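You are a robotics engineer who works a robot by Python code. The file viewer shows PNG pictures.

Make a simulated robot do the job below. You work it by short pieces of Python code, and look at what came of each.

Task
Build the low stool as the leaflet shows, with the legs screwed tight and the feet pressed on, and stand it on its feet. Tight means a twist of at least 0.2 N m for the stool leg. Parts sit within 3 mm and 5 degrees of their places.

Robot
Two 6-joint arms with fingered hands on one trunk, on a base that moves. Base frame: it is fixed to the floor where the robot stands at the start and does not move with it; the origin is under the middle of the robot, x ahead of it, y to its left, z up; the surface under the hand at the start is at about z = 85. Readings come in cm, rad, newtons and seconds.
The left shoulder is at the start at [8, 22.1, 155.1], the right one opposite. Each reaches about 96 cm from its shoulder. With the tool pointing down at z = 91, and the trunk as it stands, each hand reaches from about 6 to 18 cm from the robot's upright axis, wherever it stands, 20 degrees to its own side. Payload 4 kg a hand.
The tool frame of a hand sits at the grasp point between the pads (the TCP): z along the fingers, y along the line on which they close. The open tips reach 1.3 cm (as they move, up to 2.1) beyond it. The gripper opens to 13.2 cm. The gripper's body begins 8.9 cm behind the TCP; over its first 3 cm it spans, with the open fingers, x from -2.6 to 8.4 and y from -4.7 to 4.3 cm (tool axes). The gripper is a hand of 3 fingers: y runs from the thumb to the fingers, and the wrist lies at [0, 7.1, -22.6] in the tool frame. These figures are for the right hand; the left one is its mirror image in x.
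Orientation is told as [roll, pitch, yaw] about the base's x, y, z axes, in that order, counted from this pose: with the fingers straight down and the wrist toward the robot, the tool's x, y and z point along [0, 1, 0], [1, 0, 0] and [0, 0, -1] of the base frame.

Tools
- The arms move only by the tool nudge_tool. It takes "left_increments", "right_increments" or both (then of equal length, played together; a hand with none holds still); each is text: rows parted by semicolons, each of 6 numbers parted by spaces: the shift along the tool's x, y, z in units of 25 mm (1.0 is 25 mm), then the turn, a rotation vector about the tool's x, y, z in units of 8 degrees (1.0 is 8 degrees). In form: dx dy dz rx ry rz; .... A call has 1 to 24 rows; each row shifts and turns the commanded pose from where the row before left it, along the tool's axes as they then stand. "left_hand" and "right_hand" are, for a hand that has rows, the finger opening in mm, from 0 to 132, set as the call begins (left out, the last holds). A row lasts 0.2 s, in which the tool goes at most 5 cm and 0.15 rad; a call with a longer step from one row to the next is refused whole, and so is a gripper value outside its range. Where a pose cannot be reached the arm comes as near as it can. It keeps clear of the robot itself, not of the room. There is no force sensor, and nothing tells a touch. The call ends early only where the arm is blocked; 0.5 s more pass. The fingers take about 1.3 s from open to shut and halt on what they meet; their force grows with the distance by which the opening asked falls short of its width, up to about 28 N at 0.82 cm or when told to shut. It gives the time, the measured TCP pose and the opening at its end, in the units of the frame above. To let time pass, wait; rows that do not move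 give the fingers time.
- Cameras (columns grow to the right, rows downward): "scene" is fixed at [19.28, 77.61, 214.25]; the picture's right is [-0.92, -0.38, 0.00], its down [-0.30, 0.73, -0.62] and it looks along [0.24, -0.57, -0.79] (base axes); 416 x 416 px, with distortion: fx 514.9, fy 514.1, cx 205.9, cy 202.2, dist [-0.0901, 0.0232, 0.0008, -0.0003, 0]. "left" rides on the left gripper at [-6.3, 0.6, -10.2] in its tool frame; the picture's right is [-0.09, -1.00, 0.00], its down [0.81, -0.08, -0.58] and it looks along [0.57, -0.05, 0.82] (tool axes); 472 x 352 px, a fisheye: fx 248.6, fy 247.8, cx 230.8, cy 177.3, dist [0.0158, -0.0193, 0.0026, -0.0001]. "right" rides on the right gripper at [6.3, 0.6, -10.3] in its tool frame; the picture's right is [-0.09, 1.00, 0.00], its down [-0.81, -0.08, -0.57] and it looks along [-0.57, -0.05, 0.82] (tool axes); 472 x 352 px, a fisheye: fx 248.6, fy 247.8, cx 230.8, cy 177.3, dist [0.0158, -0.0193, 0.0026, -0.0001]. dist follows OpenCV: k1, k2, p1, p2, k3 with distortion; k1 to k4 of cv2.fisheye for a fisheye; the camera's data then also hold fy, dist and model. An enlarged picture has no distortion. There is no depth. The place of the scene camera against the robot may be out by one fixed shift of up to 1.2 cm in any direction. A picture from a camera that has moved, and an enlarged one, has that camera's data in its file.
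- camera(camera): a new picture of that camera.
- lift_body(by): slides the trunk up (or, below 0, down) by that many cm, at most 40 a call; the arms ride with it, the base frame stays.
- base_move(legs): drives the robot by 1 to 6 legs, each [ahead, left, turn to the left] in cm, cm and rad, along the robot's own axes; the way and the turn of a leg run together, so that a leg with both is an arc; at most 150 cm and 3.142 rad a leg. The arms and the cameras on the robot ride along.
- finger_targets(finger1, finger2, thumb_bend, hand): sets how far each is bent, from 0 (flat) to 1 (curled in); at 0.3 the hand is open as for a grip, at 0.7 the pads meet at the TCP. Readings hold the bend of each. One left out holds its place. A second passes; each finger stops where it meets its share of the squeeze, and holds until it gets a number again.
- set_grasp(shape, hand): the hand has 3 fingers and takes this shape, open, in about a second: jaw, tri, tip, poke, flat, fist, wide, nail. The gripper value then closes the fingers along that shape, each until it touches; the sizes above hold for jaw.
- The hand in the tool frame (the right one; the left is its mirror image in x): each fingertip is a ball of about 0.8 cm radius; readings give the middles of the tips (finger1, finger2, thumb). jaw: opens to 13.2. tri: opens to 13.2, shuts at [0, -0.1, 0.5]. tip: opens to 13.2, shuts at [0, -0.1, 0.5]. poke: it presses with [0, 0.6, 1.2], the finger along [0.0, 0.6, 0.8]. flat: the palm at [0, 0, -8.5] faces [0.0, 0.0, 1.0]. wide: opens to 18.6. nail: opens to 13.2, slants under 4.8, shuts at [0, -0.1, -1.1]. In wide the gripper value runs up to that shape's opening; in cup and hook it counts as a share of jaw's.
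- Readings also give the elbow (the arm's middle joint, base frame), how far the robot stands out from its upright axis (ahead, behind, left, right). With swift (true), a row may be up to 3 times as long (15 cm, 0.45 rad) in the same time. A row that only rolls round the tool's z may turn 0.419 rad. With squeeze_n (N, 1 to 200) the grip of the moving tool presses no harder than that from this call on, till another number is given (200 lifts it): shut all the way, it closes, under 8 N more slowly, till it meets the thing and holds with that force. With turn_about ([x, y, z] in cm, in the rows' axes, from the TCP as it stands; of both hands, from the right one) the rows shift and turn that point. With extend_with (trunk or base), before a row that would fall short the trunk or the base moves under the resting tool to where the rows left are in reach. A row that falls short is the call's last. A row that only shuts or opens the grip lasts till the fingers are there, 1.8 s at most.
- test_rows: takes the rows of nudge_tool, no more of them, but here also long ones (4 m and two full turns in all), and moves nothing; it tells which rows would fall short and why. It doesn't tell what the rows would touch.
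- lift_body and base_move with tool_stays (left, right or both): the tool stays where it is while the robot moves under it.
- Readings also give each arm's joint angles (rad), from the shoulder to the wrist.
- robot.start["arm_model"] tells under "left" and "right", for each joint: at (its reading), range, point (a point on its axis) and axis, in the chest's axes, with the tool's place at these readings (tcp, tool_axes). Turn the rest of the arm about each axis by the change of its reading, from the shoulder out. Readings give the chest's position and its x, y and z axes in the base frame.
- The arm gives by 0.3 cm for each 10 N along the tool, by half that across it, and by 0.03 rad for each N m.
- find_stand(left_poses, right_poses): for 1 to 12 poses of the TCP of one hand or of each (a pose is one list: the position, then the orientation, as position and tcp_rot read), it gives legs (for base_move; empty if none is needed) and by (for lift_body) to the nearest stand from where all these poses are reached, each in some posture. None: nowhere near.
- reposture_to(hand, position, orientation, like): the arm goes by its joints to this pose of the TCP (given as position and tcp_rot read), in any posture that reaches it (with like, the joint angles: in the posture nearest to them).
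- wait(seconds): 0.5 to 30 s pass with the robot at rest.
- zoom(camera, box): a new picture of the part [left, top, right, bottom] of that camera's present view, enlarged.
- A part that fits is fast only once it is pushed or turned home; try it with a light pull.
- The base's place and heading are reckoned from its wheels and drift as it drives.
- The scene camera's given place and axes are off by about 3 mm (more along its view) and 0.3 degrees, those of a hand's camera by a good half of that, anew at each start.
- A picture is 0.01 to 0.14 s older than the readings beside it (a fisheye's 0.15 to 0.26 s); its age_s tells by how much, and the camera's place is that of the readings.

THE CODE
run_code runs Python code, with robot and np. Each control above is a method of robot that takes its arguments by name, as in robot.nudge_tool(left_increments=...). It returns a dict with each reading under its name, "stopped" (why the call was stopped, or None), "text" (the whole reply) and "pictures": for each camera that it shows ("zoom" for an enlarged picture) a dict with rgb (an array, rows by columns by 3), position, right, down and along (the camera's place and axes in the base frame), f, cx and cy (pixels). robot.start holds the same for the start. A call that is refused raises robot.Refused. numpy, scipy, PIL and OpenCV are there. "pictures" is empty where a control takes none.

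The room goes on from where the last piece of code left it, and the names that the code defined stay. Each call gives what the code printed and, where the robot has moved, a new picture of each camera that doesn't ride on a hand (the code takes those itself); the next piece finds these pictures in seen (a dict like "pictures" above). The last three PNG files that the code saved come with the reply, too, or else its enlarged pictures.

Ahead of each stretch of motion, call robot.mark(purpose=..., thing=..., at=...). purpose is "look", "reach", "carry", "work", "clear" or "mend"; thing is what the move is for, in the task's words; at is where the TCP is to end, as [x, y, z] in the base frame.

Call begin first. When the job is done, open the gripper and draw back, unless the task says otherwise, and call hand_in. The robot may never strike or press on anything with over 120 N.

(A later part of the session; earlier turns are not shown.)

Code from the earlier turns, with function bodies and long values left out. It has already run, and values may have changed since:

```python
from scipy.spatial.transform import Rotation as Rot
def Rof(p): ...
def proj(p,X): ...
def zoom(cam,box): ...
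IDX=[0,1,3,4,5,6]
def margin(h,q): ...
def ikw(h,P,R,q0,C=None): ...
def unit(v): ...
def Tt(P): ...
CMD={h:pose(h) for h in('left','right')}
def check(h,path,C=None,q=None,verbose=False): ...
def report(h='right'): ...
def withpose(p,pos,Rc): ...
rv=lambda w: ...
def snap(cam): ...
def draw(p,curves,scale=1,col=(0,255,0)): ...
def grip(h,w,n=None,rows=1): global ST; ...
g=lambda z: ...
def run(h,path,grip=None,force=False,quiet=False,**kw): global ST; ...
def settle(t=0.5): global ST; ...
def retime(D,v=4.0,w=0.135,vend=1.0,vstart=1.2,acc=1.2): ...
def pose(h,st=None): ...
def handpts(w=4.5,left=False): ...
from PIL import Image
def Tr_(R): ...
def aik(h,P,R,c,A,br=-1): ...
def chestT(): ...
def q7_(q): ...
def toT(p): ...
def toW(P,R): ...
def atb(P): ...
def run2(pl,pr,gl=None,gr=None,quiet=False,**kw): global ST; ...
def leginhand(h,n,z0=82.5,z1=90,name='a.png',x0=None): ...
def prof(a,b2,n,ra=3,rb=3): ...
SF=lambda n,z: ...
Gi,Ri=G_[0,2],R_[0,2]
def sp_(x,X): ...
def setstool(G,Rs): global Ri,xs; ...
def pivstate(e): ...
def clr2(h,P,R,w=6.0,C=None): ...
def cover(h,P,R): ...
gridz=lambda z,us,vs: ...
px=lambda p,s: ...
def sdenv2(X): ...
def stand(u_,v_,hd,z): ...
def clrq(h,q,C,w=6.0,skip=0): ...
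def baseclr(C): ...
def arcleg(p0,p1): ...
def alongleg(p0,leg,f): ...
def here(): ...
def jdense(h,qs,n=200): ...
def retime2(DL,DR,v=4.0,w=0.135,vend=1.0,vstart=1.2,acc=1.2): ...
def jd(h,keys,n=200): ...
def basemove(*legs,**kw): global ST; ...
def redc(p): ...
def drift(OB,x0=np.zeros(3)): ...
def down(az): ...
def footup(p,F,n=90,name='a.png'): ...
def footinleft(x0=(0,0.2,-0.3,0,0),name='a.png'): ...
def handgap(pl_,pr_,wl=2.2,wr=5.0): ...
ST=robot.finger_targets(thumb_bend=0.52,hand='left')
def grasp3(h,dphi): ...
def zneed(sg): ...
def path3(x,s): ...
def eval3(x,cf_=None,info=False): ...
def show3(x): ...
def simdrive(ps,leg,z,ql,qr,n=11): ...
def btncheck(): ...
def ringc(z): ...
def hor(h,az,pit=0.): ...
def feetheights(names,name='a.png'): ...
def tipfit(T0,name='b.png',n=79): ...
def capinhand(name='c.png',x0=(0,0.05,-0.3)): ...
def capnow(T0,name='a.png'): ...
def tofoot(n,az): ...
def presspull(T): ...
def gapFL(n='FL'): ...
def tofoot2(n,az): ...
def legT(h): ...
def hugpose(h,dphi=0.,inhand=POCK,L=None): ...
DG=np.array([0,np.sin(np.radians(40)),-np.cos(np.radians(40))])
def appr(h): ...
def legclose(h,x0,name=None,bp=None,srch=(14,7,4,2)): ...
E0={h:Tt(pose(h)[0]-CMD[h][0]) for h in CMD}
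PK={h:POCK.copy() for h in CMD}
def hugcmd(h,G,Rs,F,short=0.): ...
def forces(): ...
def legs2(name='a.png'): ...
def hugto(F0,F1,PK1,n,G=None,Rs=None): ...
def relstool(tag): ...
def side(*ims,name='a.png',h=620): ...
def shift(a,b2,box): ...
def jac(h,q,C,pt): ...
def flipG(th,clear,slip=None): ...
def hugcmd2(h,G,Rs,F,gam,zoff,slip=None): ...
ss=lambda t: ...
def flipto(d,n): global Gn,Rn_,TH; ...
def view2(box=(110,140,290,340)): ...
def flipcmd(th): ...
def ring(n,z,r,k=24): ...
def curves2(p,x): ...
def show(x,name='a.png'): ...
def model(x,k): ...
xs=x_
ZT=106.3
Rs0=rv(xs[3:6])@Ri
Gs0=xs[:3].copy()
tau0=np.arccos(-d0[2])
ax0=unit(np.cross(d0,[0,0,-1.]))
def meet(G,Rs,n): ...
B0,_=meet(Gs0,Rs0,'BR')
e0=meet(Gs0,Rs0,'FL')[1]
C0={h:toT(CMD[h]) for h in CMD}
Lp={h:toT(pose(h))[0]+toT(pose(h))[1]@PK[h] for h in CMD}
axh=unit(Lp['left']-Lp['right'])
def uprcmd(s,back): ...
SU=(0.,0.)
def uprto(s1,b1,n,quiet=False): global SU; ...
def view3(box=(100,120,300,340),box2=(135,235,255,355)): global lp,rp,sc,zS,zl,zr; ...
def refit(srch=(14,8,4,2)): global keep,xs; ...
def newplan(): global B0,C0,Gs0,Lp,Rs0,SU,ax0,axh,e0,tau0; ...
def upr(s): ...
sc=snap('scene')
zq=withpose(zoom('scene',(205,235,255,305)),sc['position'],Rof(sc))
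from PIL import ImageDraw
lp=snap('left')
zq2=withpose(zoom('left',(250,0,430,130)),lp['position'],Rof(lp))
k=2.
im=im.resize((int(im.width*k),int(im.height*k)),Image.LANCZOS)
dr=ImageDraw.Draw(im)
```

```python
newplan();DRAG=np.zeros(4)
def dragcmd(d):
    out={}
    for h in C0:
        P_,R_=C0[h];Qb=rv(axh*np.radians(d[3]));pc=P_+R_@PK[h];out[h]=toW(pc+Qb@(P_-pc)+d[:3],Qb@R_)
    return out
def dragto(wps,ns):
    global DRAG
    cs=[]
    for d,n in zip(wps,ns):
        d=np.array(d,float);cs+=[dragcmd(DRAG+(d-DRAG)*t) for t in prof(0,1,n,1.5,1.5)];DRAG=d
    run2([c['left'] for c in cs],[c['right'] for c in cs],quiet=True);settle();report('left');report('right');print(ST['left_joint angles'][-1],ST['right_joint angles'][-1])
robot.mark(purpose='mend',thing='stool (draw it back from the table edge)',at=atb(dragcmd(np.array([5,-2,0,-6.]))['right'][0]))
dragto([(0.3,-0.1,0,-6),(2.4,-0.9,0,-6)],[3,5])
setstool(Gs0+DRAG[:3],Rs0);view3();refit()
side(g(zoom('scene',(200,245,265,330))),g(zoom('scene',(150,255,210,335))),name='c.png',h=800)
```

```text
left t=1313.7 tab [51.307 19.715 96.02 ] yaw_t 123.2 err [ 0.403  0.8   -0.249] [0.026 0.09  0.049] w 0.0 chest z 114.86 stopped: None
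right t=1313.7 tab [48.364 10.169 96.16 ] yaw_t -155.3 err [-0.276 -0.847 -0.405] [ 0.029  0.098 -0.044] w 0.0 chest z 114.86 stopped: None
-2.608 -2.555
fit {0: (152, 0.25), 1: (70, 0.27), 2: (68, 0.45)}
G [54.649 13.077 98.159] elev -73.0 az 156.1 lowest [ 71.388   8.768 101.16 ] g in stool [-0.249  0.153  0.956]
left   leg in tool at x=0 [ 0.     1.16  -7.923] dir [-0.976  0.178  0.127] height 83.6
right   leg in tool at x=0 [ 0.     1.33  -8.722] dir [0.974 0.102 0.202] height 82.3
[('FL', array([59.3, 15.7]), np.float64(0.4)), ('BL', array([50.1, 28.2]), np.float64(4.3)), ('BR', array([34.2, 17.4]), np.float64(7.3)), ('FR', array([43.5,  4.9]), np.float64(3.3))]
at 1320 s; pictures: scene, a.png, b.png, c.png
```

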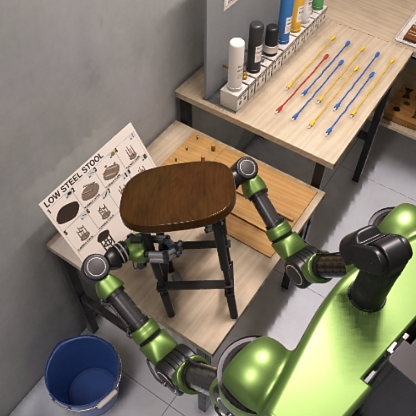

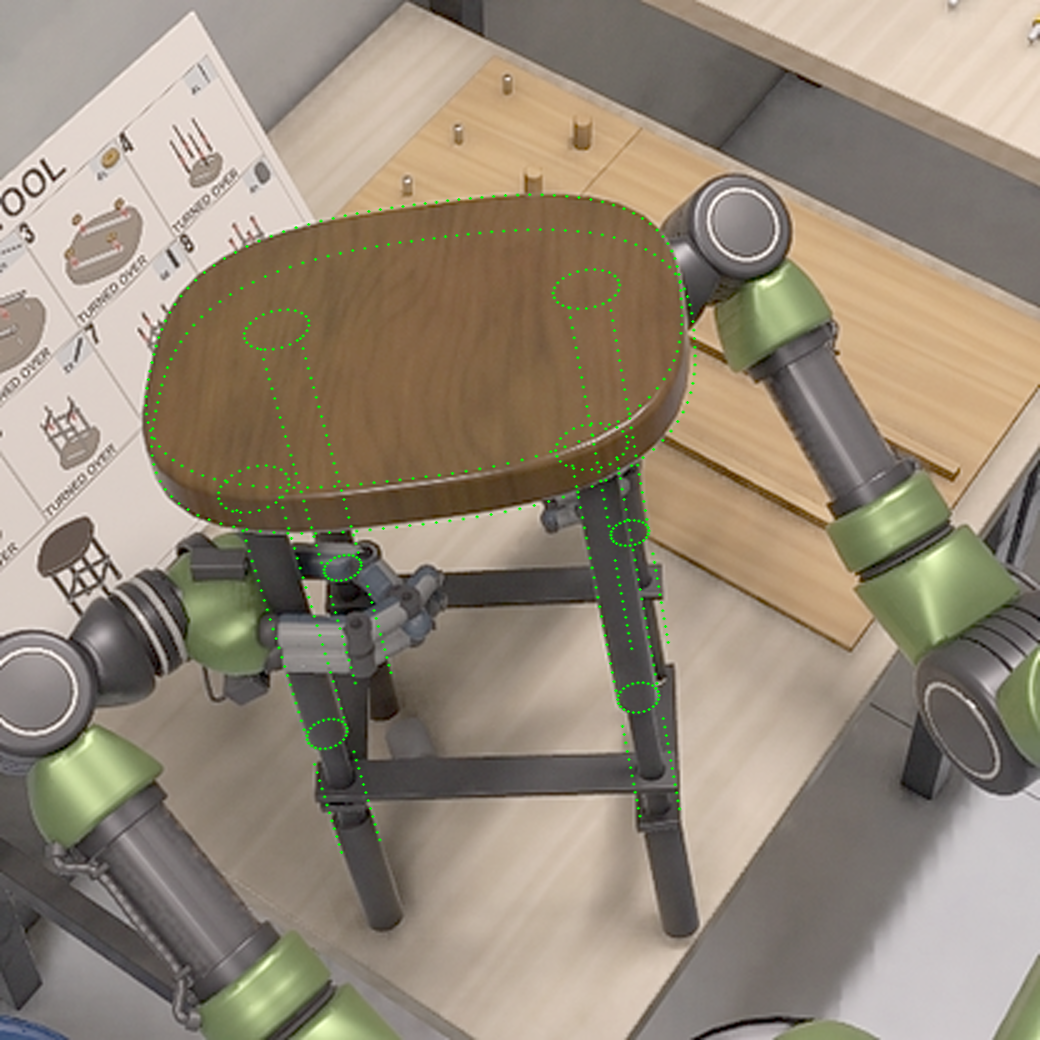

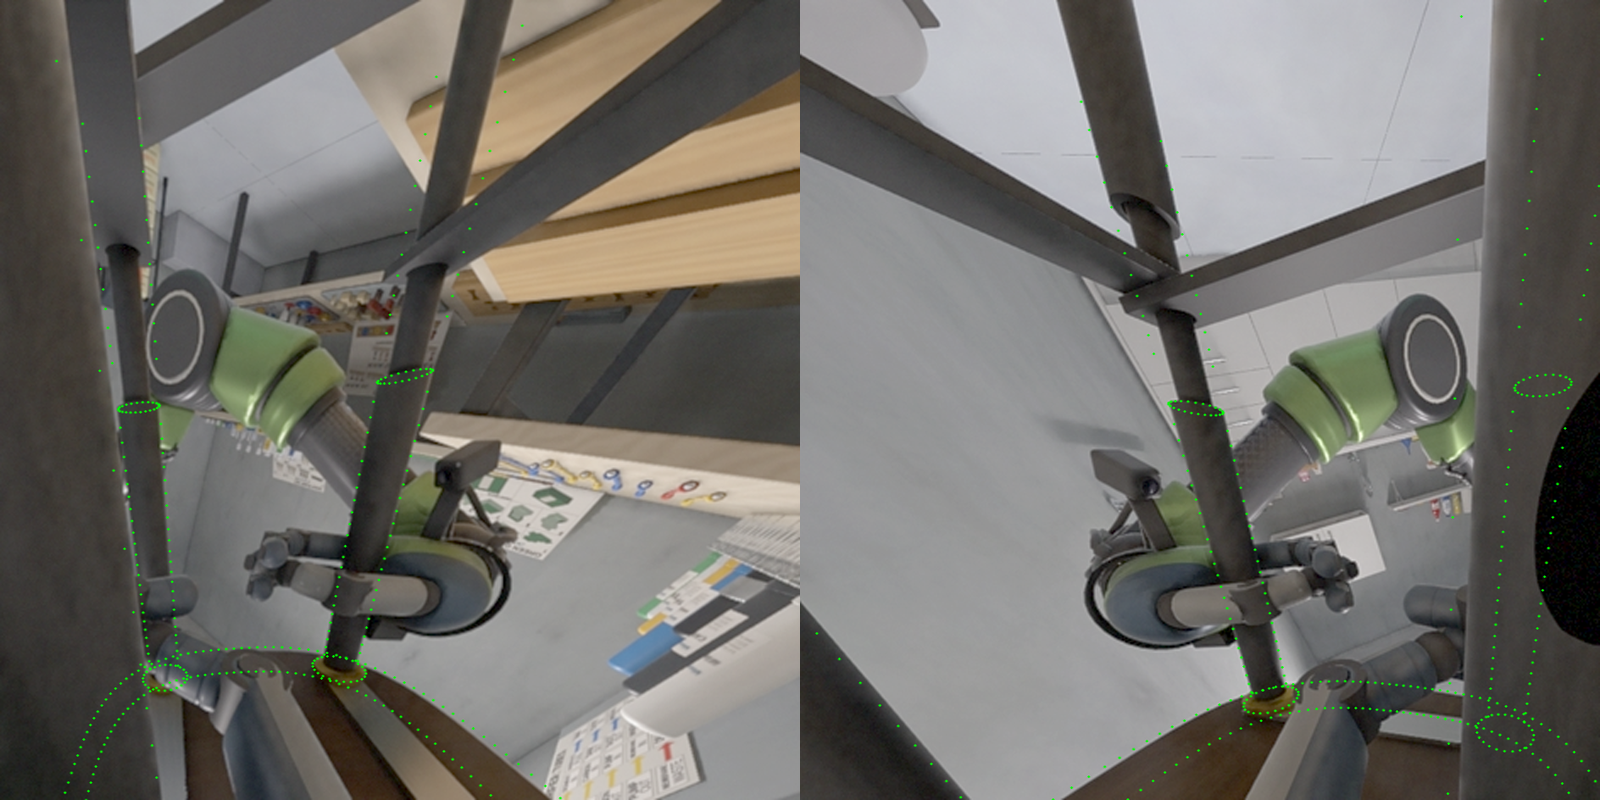

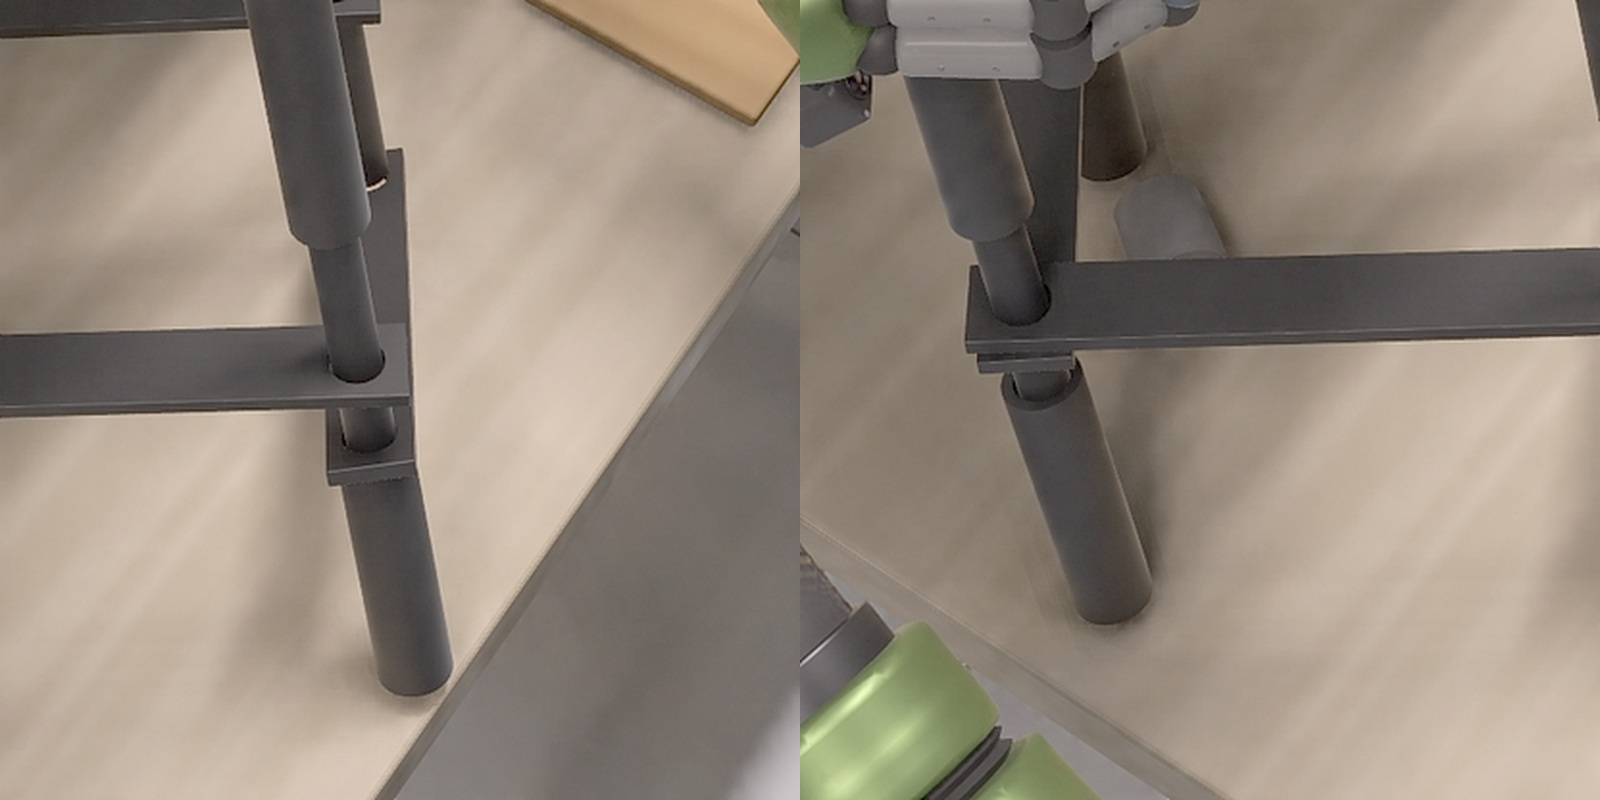

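```python
Gp=xs[:3].copy();Rp=rv(xs[3:6])@Ri;d_old=DRAG.copy()
robot.mark(purpose='mend',thing='stool (draw it back from the table edge)',at=atb(dragcmd(np.array([6.4,-3.6,0,-6.]))['right'][0]))
dragto([(6.4,-3.6,-0.05,-6)],[9])
setstool(Gp+DRAG[:3]-d_old[:3],Rp);view3();refit()
side(g(zoom('scene',(195,225,260,315))),g(zoom('scene',(145,240,215,325))),name='c.png',h=800)
```

```text
left t=1324.3 tab [55.394 16.936 96.21 ] yaw_t 122.9 err [ 0.491  0.72  -0.009] [0.034 0.087 0.045] w 0.0 chest z 114.8 stopped: None
right t=1324.3 tab [52.382  7.424 96.11 ] yaw_t -155.1 err [-0.259 -0.892 -0.405] [ 0.032  0.093 -0.04 ] w 0.0 chest z 114.8 stopped: None
-2.7 -2.644
fit {0: (152, 0.25), 1: (70, 0.26), 2: (66, 0.26)}
G [58.738 10.402 98.187] elev -72.8 az 154.2 lowest [ 75.404   5.791 101.146] g in stool [-0.254  0.15   0.955]
left   leg in tool at x=0 [ 0.     1.106 -8.148] dir [-0.975  0.18   0.129] height 83.5
right   leg in tool at x=0 [ 0.     1.417 -8.524] dir [0.972 0.102 0.21 ] height 82.3
[('FL', array([63.4, 13.1]), np.float64(0.4)), ('BL', array([54.4, 25.8]), np.float64(4.5)), ('BR', array([38.4, 15.2]), np.float64(7.4)), ('FR', array([47.4,  2.6]), np.float64(3.3))]
at 1331 s; pictures: scene, a.png, b.png, c.png
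```

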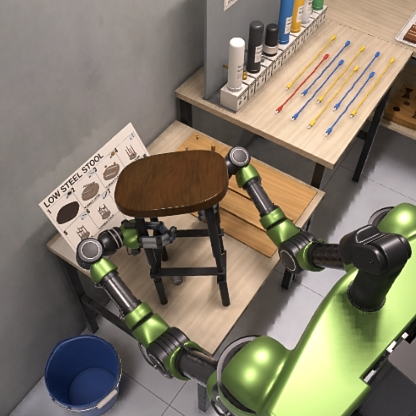

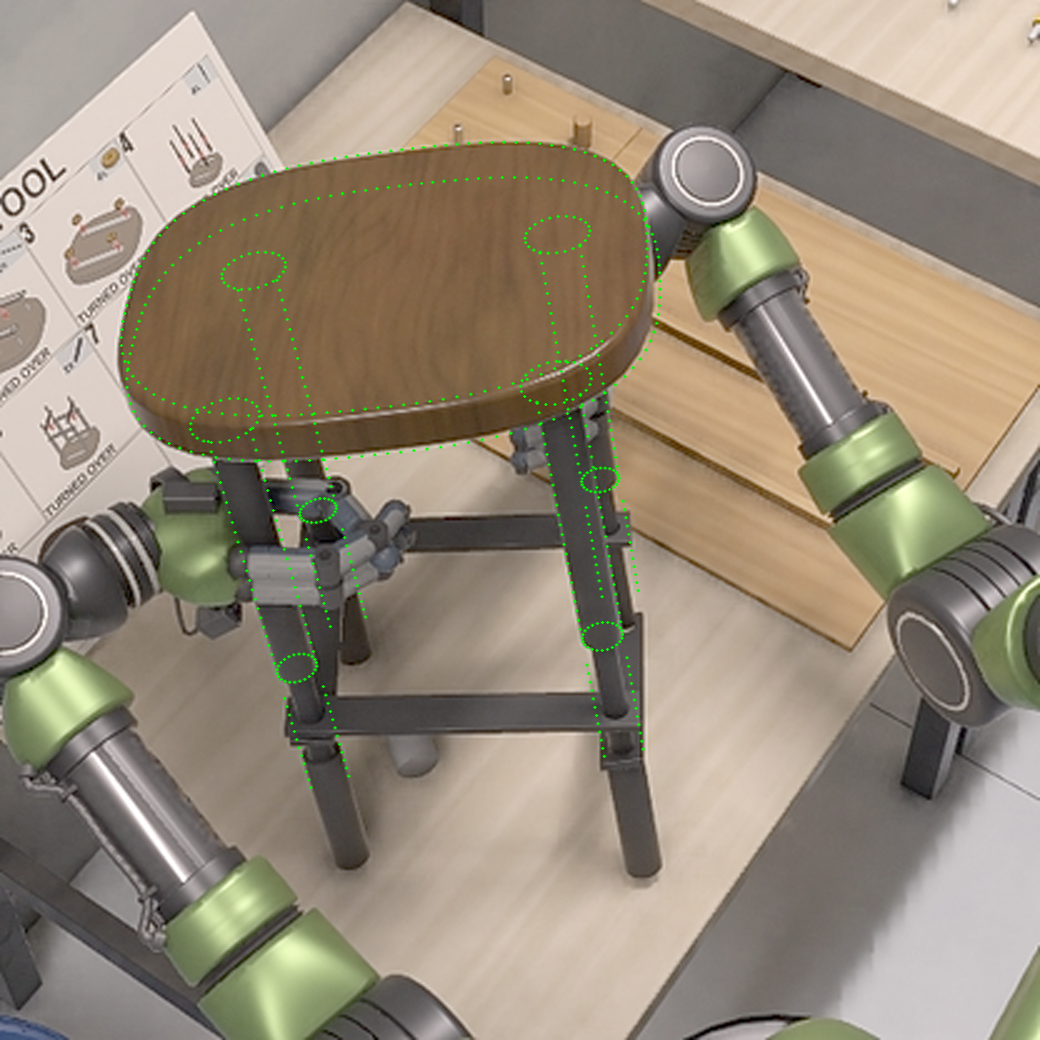

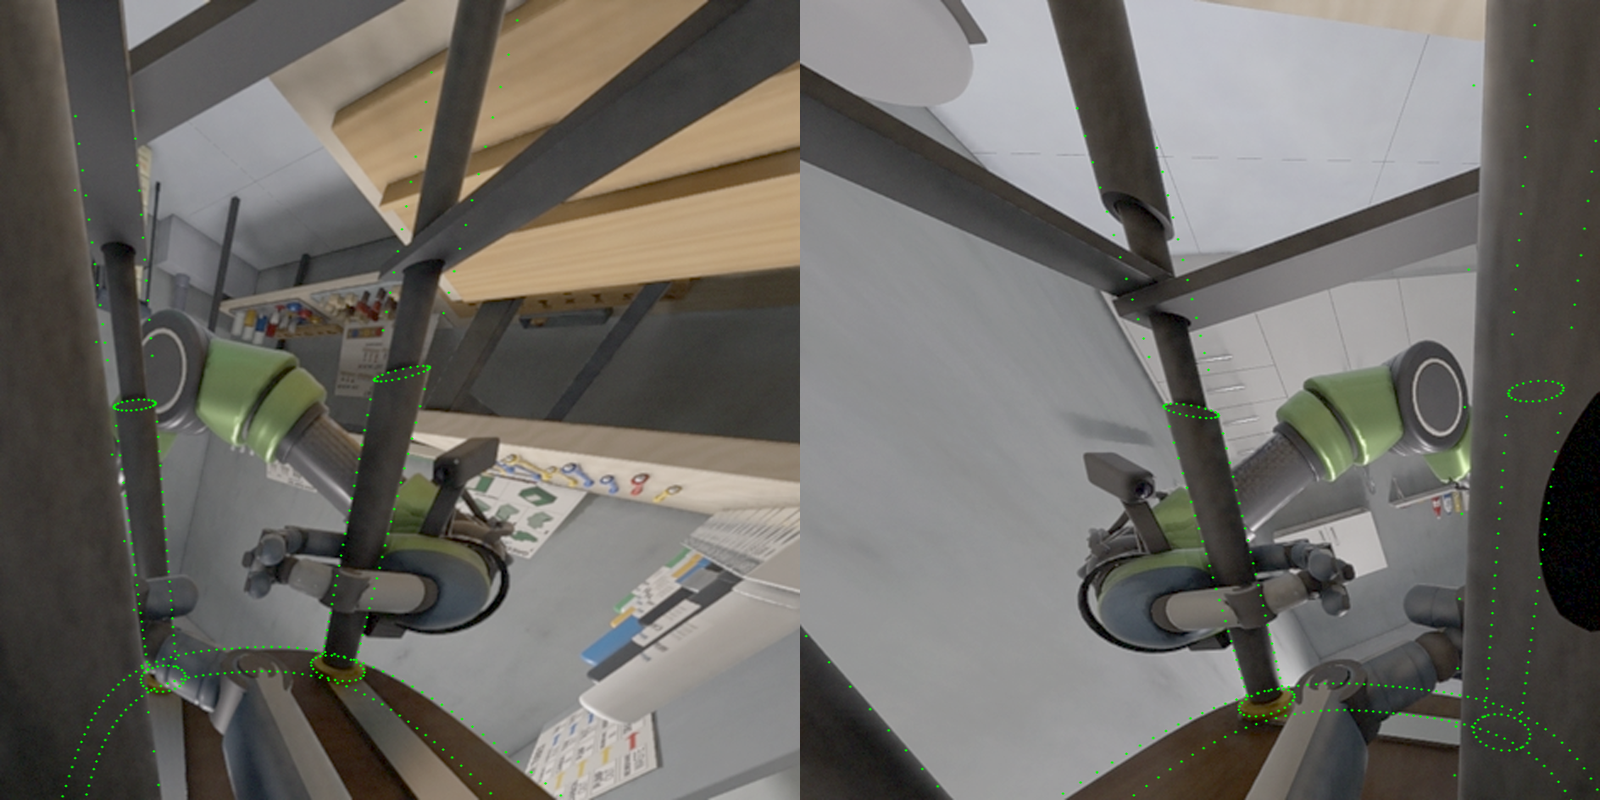

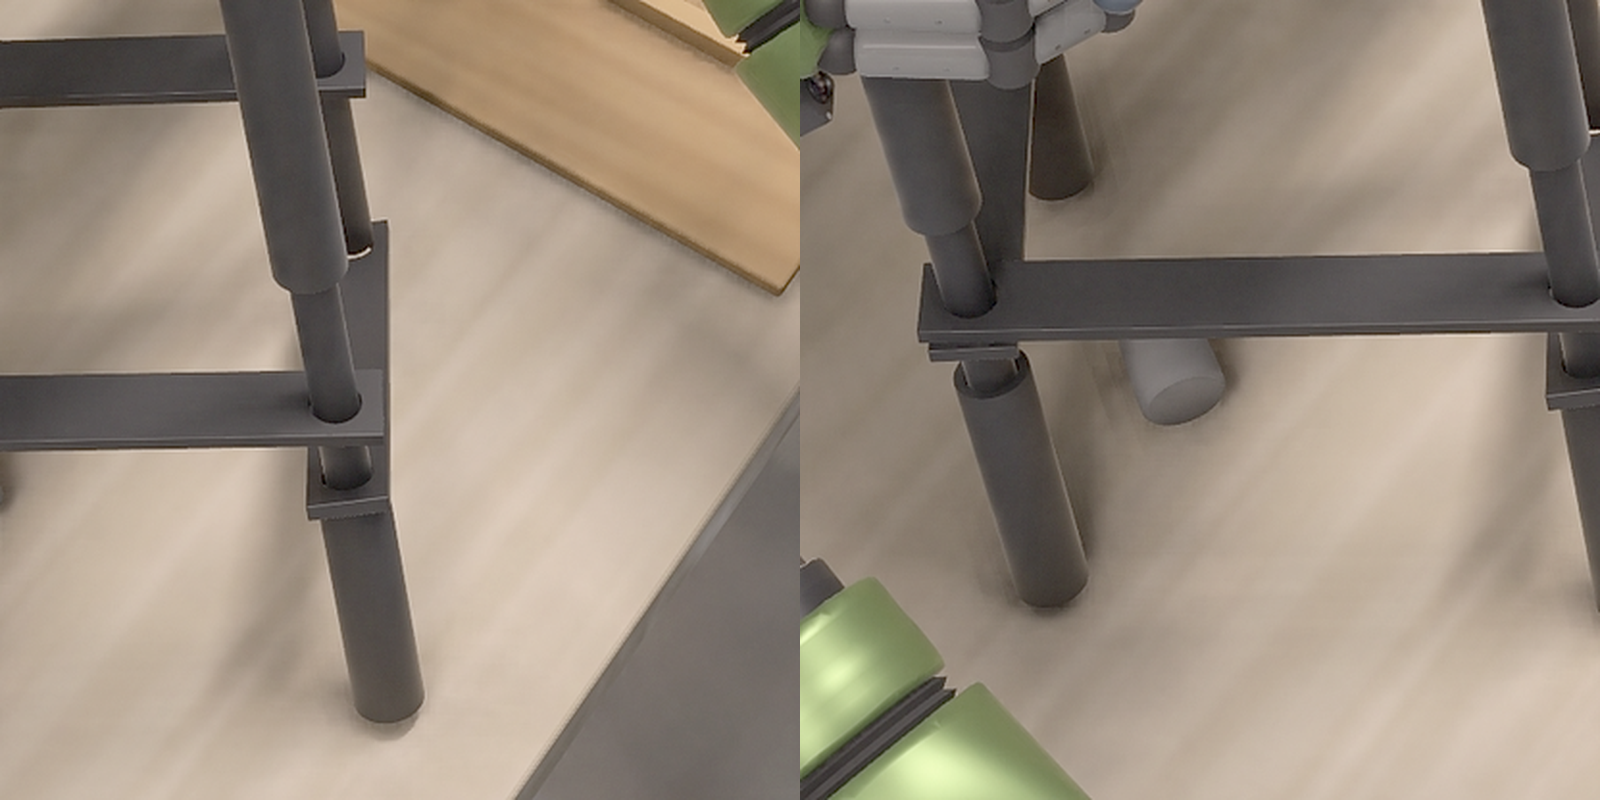

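```python
def RsG(): return rv(xs[3:6])@Ri,xs[:3].copy()
Rs1,Gs1=RsG();Lp={h:toT(pose(h))[0]+toT(pose(h))[1]@PK[h] for h in CMD}
tg={};mid={}
for h in CMD:
    R_=Rs1@grasp3(h,np.array(0.))[1];pk=np.array([0,1.15,-7.85])-(0.25 if h=='left' else 0)*DG
    tg[h]=toW(Lp[h]-R_@pk-E0[h]*[0.6,1,1],R_)
    f=25*DG;m=np.cross(PK[h],f)/100;P_=Lp[h]-R_@PK[h]-E0[h]*[0.6,1,1]
    mid[h]=toW(P_-R_@(f*[0.015,0.015,0.03])+[0,0,0.15],R_@rv(-0.03*m))
    print(h,Tt(CMD[h][0]),Tt(mid[h][0]),Tt(tg[h][0]),np.linalg.norm(Rot.from_matrix(tg[h][1]@CMD[h][1].T).as_rotvec()))
def interp2(a,b2,t,pk):
    pa=a[0]+a[1]@pk;pb=b2[0]+b2[1]@pk;R_=rv(Rot.from_matrix(b2[1]@a[1].T).as_rotvec()*t)@a[1];return pa*(1-t)+pb*t-R_@pk,R_
pp={h:[interp2(CMD[h],mid[h],t,PK[h]) for t in prof(0,1,7,2,1.5)]+[interp2(mid[h],tg[h],t,PK[h]) for t in prof(0,1,5,1.5,2)] for h in CMD}
robot.mark(purpose='mend',thing='stool (let it rest, leaning on the hand)',at=atb(tg['right'][0]))
run2(pp['left'],pp['right'],quiet=True);settle();report('left');report('right')
view3();refit()
side(g(zoom('scene',(195,225,260,315))),g(zoom('scene',(145,240,215,325))),name='c.png',h=800)
```

```text
left [54.904 16.216 96.219] [55.356 16.32  97.186] [55.957 17.254 96.995] 0.3201119037644663
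right [52.64   8.316 96.515] [53.028  7.978 98.009] [53.128  7.088 97.712] 0.33817012606489316
left t=1336.0 tab [55.878 17.396 97.13 ] yaw_t 121.7 err [-0.079  0.142  0.135] [-0.006  0.004 -0.   ] w 0.0 chest z 114.85 stopped: None
right t=1336.0 tab [52.873  6.855 97.55 ] yaw_t -155.9 err [-0.255 -0.233 -0.162] [ 0.013  0.005 -0.006] w 0.0 chest z 114.85 stopped: None
fit {0: (151, 0.24), 1: (72, 0.25), 2: (69, 0.45)}
G [58.782  9.803 98.005] elev -72.3 az 150.2 lowest [ 75.031   4.37  100.887] g in stool [-0.272  0.135  0.953]
left   leg in tool at x=0 [ 0.     0.4   -7.308] dir [-1.     0.021 -0.02 ] height 83.6
right   leg in tool at x=0 [ 0.     1.299 -8.622] dir [ 1.    -0.009  0.006] height 82.2
[('FL', array([63.6, 13.2]), np.float64(0.3)), ('BL', array([54.4, 25.9]), np.float64(4.7)), ('BR', array([38.5, 15.3]), np.float64(7.3)), ('FR', array([47.6,  2.6]), np.float64(2.9))]
at 1343 s; pictures: scene, a.png, b.png, c.png
```

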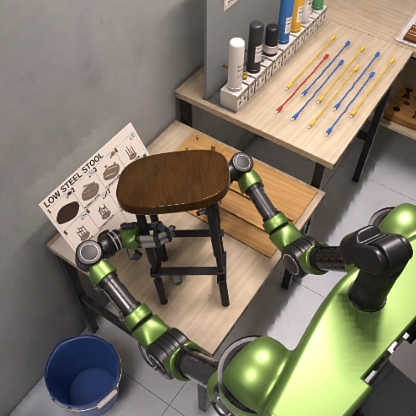

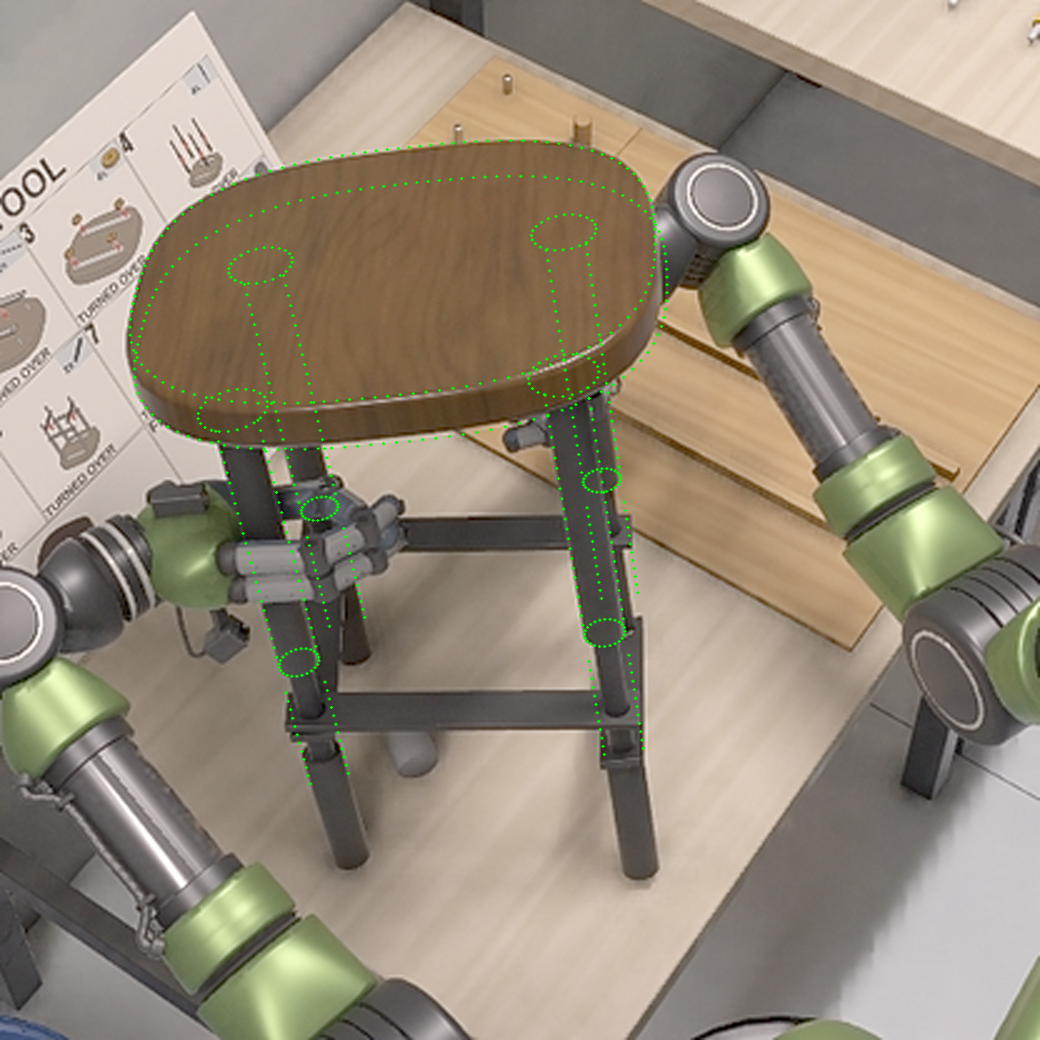

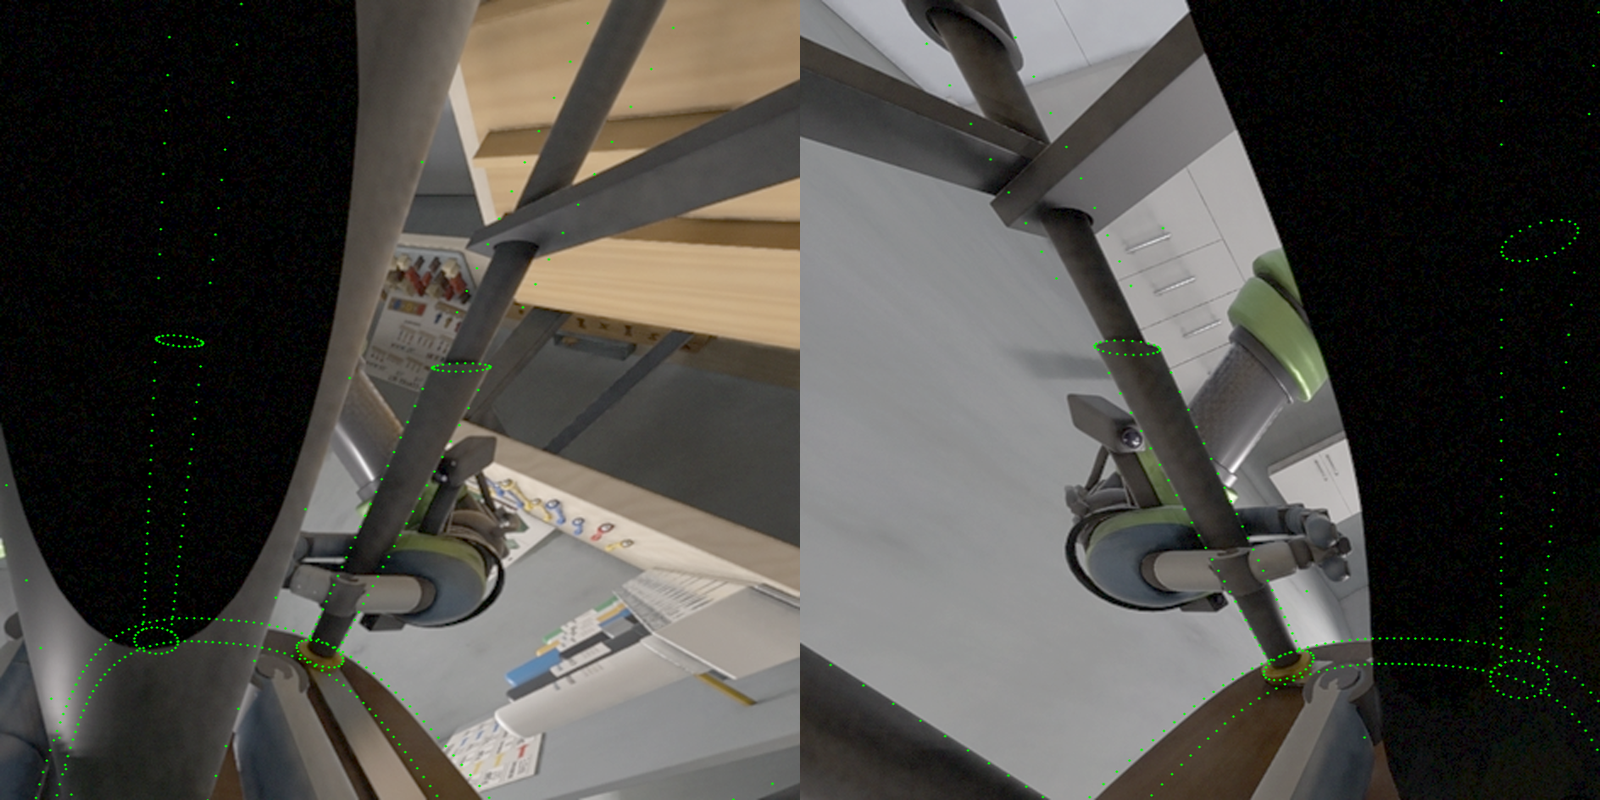

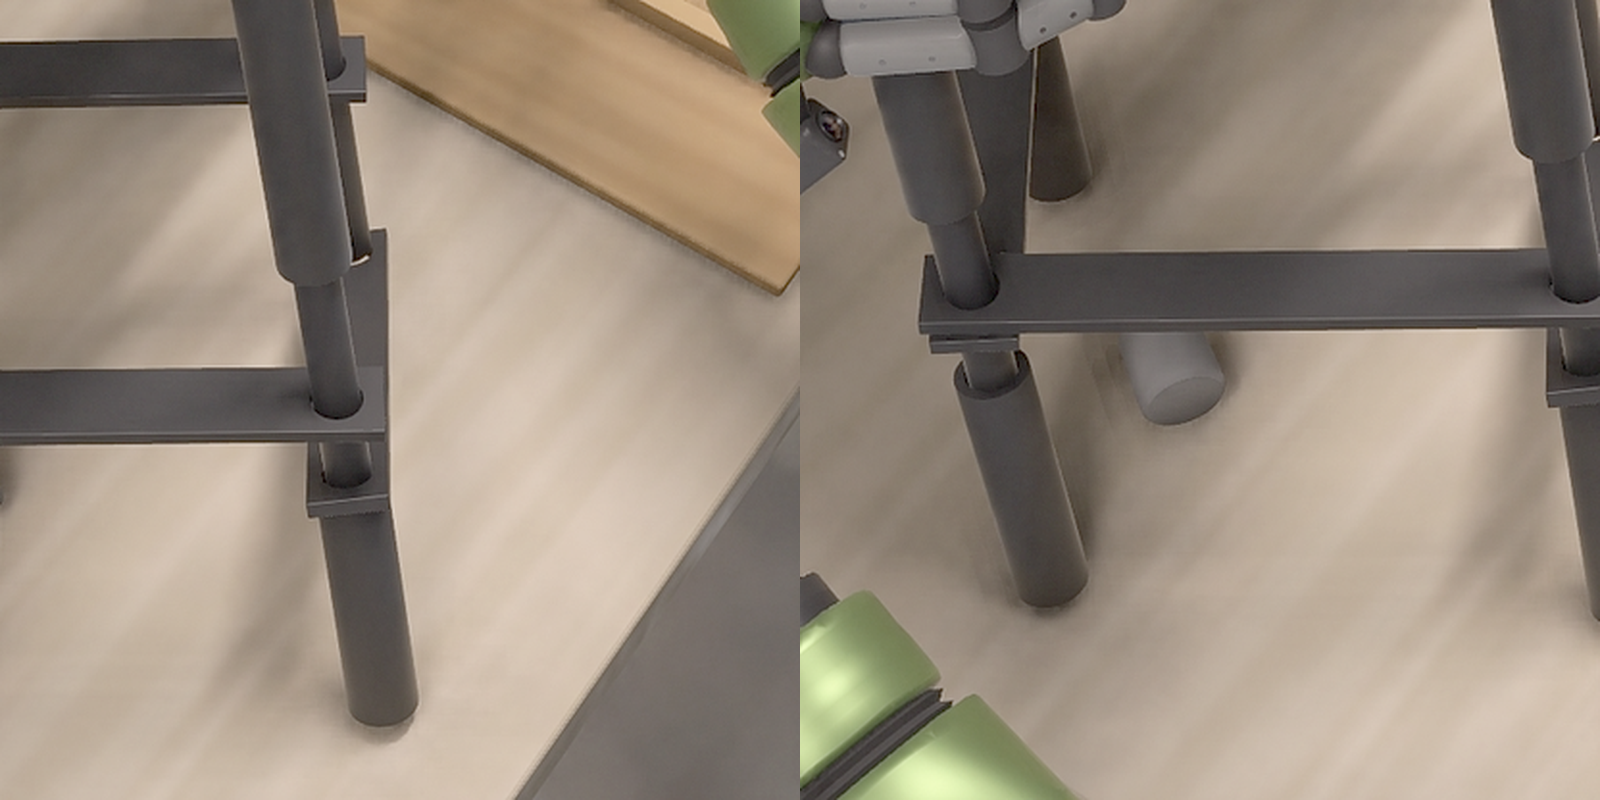

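```python
settle();xl_,im=legclose('left',[0.4,-7.3,0.02,-0.02],srch=(24,12,6,3,2))
P_,R_=toT(pose('left'));Lg=P_+R_@np.r_[0,xl_[:2]];dl=unit(R_@np.array([-1,xl_[2],xl_[3]]));print(Lg,dl,RsG()[0][:,2])
EL=Tt(pose('left')[0]-CMD['left'][0])
dl=RsG()[0][:,2]
def legframe(d,Rold,dphi,sg):
    x=sg*d;z=Rold[:,2]-x*(Rold[:,2]@x);z=rv(d*dphi)@unit(z);return np.c_[x,np.cross(z,x),z]
for dphi in(-0.15,0,0.15):
    Rt=legframe(dl,R_,dphi,-1);q=ikw('left',*toW(Lg-Rt@[0,0,0.2],Rt),np.array(ST['left_joint angles']))[0];print(dphi,Rt[:,2],q[IDX].round(2),margin('left',q))
print(ST['left_fingertips'])
```

```text
fit {0: (70, 0.23)}
left leg in hand y,z,slopes [ 0.515 -7.45   0.017 -0.021]
[61.72  21.941 96.072] [-0.26   0.148 -0.954] [-0.264  0.151 -0.953]
-0.15 [-0.739 -0.667  0.099] [ 0.13  0.74  1.12  1.48 -1.67 -2.57] 0.34118081977253345
0 [-0.823 -0.55   0.141] [ 0.11  0.84  0.9   1.54 -1.76 -2.68] 0.24362820913414485
0.15 [-0.889 -0.421  0.179] [ 0.08  0.99  0.59  1.55 -1.87 -2.83] 0.1395032575320072
[[-1.18, -0.61, 0.15], [1.23, -0.28, 0.14], [0.02, 0.81, -0.2]]
at 1346 s; pictures: scene
```

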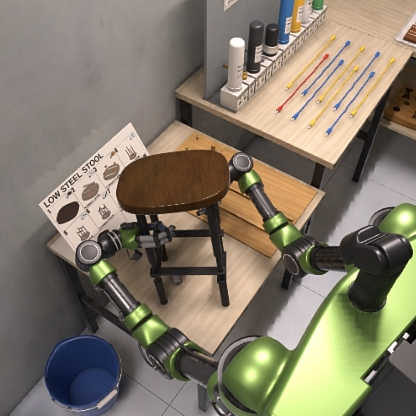

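```python
Rt=legframe(dl,R_,-0.3,-1);inh0=R_.T@(Lg-P_)
D=[]
for s in np.linspace(0,1,60):
    Rr=rv(Rot.from_matrix(Rt@R_.T).as_rotvec()*s)@R_;inh=inh0*(1-s)+np.array([0,0,0.25])*s;inh[1]=inh0[1]*max(0,1-2.5*s)
    D.append(toW(Lg-Rr@inh-EL,Rr))
D[0]=CMD['left'];pth=retime(D,v=1.6,vstart=0.4,vend=0.4,acc=0.4)
print(len(pth),check('left',pth)[:2],[clr2('left',*toT(k),w=4.6)[1] for k in pth])
robot.mark(purpose='mend',thing='stool leg (take it in a pinch)',at=atb(pth[-1][0]))
grip('left',46);run('left',pth);settle();report('left')
xl_=leginhand('left','BL',x0=np.array([0,0.25,0,0.]),name='c.png')
sc=snap('scene');zS=withpose(zoom('scene',(100,120,300,340)),sc['position'],Rof(sc));Image.fromarray(draw(dict(zS,rgb=g(zS)),curves2(zS,xs),2.2)).save('a.png')
```

```text
8 (0.35, 0.03) [10.8, 11.0, 11.4, 11.0, 10.6, 10.5, 10.6, 10.7]
left t=1347.7 tab [55.888 17.398 97.13 ] yaw_t 121.7 err [-0.07   0.144  0.135] [-0.006  0.004 -0.   ] w 4.51 chest z 114.85 stopped: None
[[-1.23, 3.0, 0.51], [1.18, 3.05, 0.48], [-0.02, -3.13, 0.36]] [0.56, 0.56, 0.56]
left t=1350.5 tab [61.953 22.031 96.01 ] yaw_t 139.3 err [0.004 0.041 0.087] [ 0.001 -0.    -0.001] w 4.57 chest z 114.85 stopped: None
left t=1351.3 tab [61.953 22.031 96.02 ] yaw_t 139.3 err [0.004 0.041 0.097] [-0.     0.001 -0.001] w 4.57 chest z 114.85 stopped: None
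fit {0: (60, 0.23), 1: (59, 0.02), 2: (60, 0.25)}
left leg in hand [0.034 0.191 0.003 0.006]
at 1356 s; pictures: scene, c.png, a.png
```

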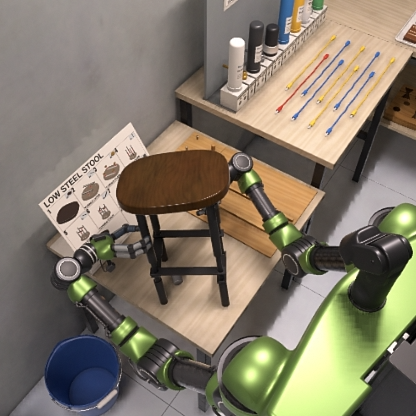

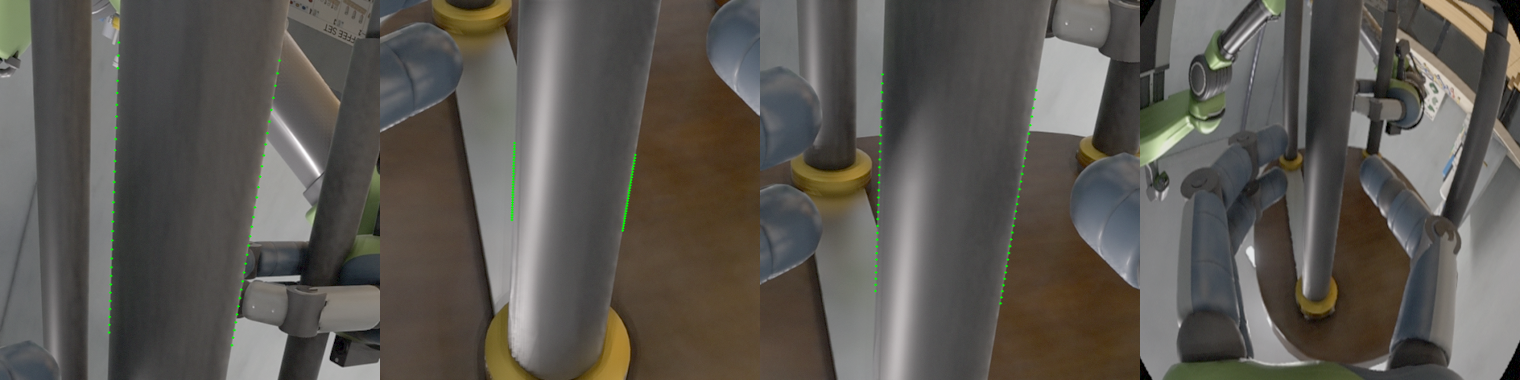

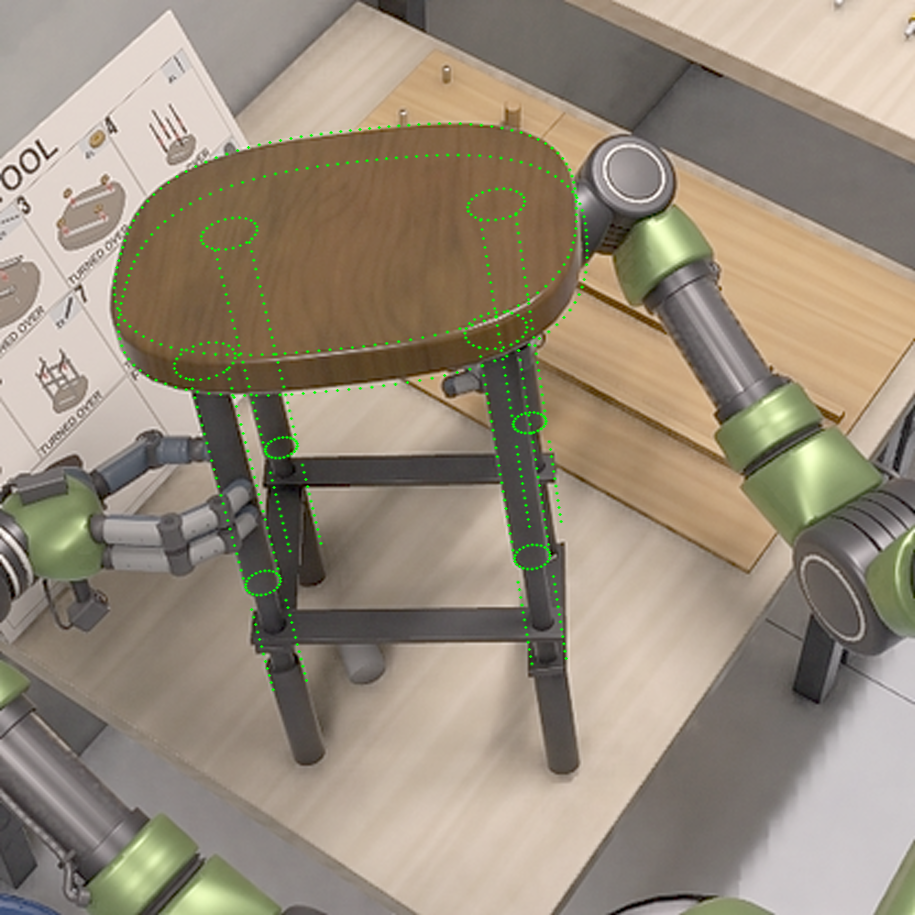

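```python
grip('left',0,200);settle();report('left');xl_=leginhand('left','BL',x0=xl_,name='c.png')
Rs1,Gs1=RsG()
ZB=dict(sFR=106.6,sBR=103.5)   # bar mid-plane along the legs
def barframe(G,Rs,zF,zB,off=4.3):
    a=G+Rs@SF('FR',zF);b2=G+Rs@SF('BR',zB);x=unit(b2-a);y=unit(-Rs[:,2]-x*(-Rs[:,2]@x));z=np.cross(x,y)
    return a+off*x,np.c_[x,y,z]
Pb,Rb_=barframe(Gs1,Rs1,ZB['sFR'],ZB['sBR']);print(Pb,Rb_)
CT=chestT()
for pit in(0,0.15,0.3):
  for back in(0,5,9):
    R2=Rb_@rv([pit,0,0]);P2=Pb-R2[:,2]*(0.4+back);q=aik('right',P2,R2,*CT)[0];hp=handpts(2.6);X=P2+hp[:,:3]@R2.T
    print(pit,back,q.round(2),round(margin('right',q7_(q)),2),clrq('right',q7_(q),CT,w=2.6)[1],'hand low',(X[:,2]-hp[:,3]).round(1)[:12].min(),(X[:,2]-hp[:,3]).round(1)[12:].min(),R2[:,2].round(2))
print(ST['right_joint angles'])
```

```text
left t=1359.9 tab [61.863 21.936 96.06 ] yaw_t 139.3 err [-0.086 -0.053  0.137] [ 0.001  0.002 -0.001] w 2.15 chest z 114.85 stopped: None
[[-1.23, 1.73, 0.57], [1.24, 1.71, 0.57], [-0.05, -1.78, 0.26]] [0.65, 0.65, 0.64]
left t=1360.8 tab [61.863 21.936 96.06 ] yaw_t 139.2 err [-0.086 -0.053  0.137] [ 0.001  0.002 -0.002] w 2.15 chest z 114.85 stopped: None
fit {0: (60, 0.25), 1: (58, 0.04), 2: (49, 0.25)}
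left leg in hand [0.11  0.066 0.002 0.007]
[46.309  5.46  74.495] [[-0.468  0.366  0.804]
 [ 0.754 -0.31   0.579]
 [ 0.461  0.878 -0.131]]
0 0 [ 0.27 -0.14  2.01  0.86 -1.75 -0.66] 0.26 -1.4 hand low 70.6 71.5 [ 0.8   0.58 -0.13]
0 5 [ 0.42 -0.18  2.07  0.89 -1.87 -0.74] 0.14 -0.7 hand low 71.3 72.1 [ 0.8   0.58 -0.13]
0 9 [ 0.55 -0.21  2.11  0.91 -1.97 -0.81] 0.04 -0.2 hand low 71.8 72.6 [ 0.8   0.58 -0.13]
0.15 0 [ 0.25 -0.07  2.02  0.78 -1.91 -0.61] 0.1 -0.9 hand low 71.1 73.0 [ 0.74  0.62 -0.26]
0.15 5 [ 0.38 -0.1   2.09  0.81 -2.03 -0.67] -0.02 0.4 hand low 72.4 74.3 [ 0.74  0.62 -0.26]
0.15 9 [ 0.5  -0.11  2.13  0.84 -2.13 -0.72] -0.12 1.5 hand low 73.4 75.4 [ 0.74  0.62 -0.26]
0.3 0 [ 0.21  0.01  2.01  0.71 -2.06 -0.56] -0.06 -0.5 hand low 71.5 74.6 [ 0.66  0.65 -0.38]
0.3 5 [ 0.33  0.    2.09  0.74 -2.18 -0.61] -0.18 1.4 hand low 73.4 76.5 [ 0.66  0.65 -0.38]
0.3 9 [ 0.44  0.    2.13  0.77 -2.28 -0.65] -0.27 3.0 hand low 75.0 78.0 [ 0.66  0.65 -0.38]
[0.159, 0.565, 0.0, 1.374, 1.656, -1.635, -2.468]
at 1363 s; pictures: scene, c.png
```

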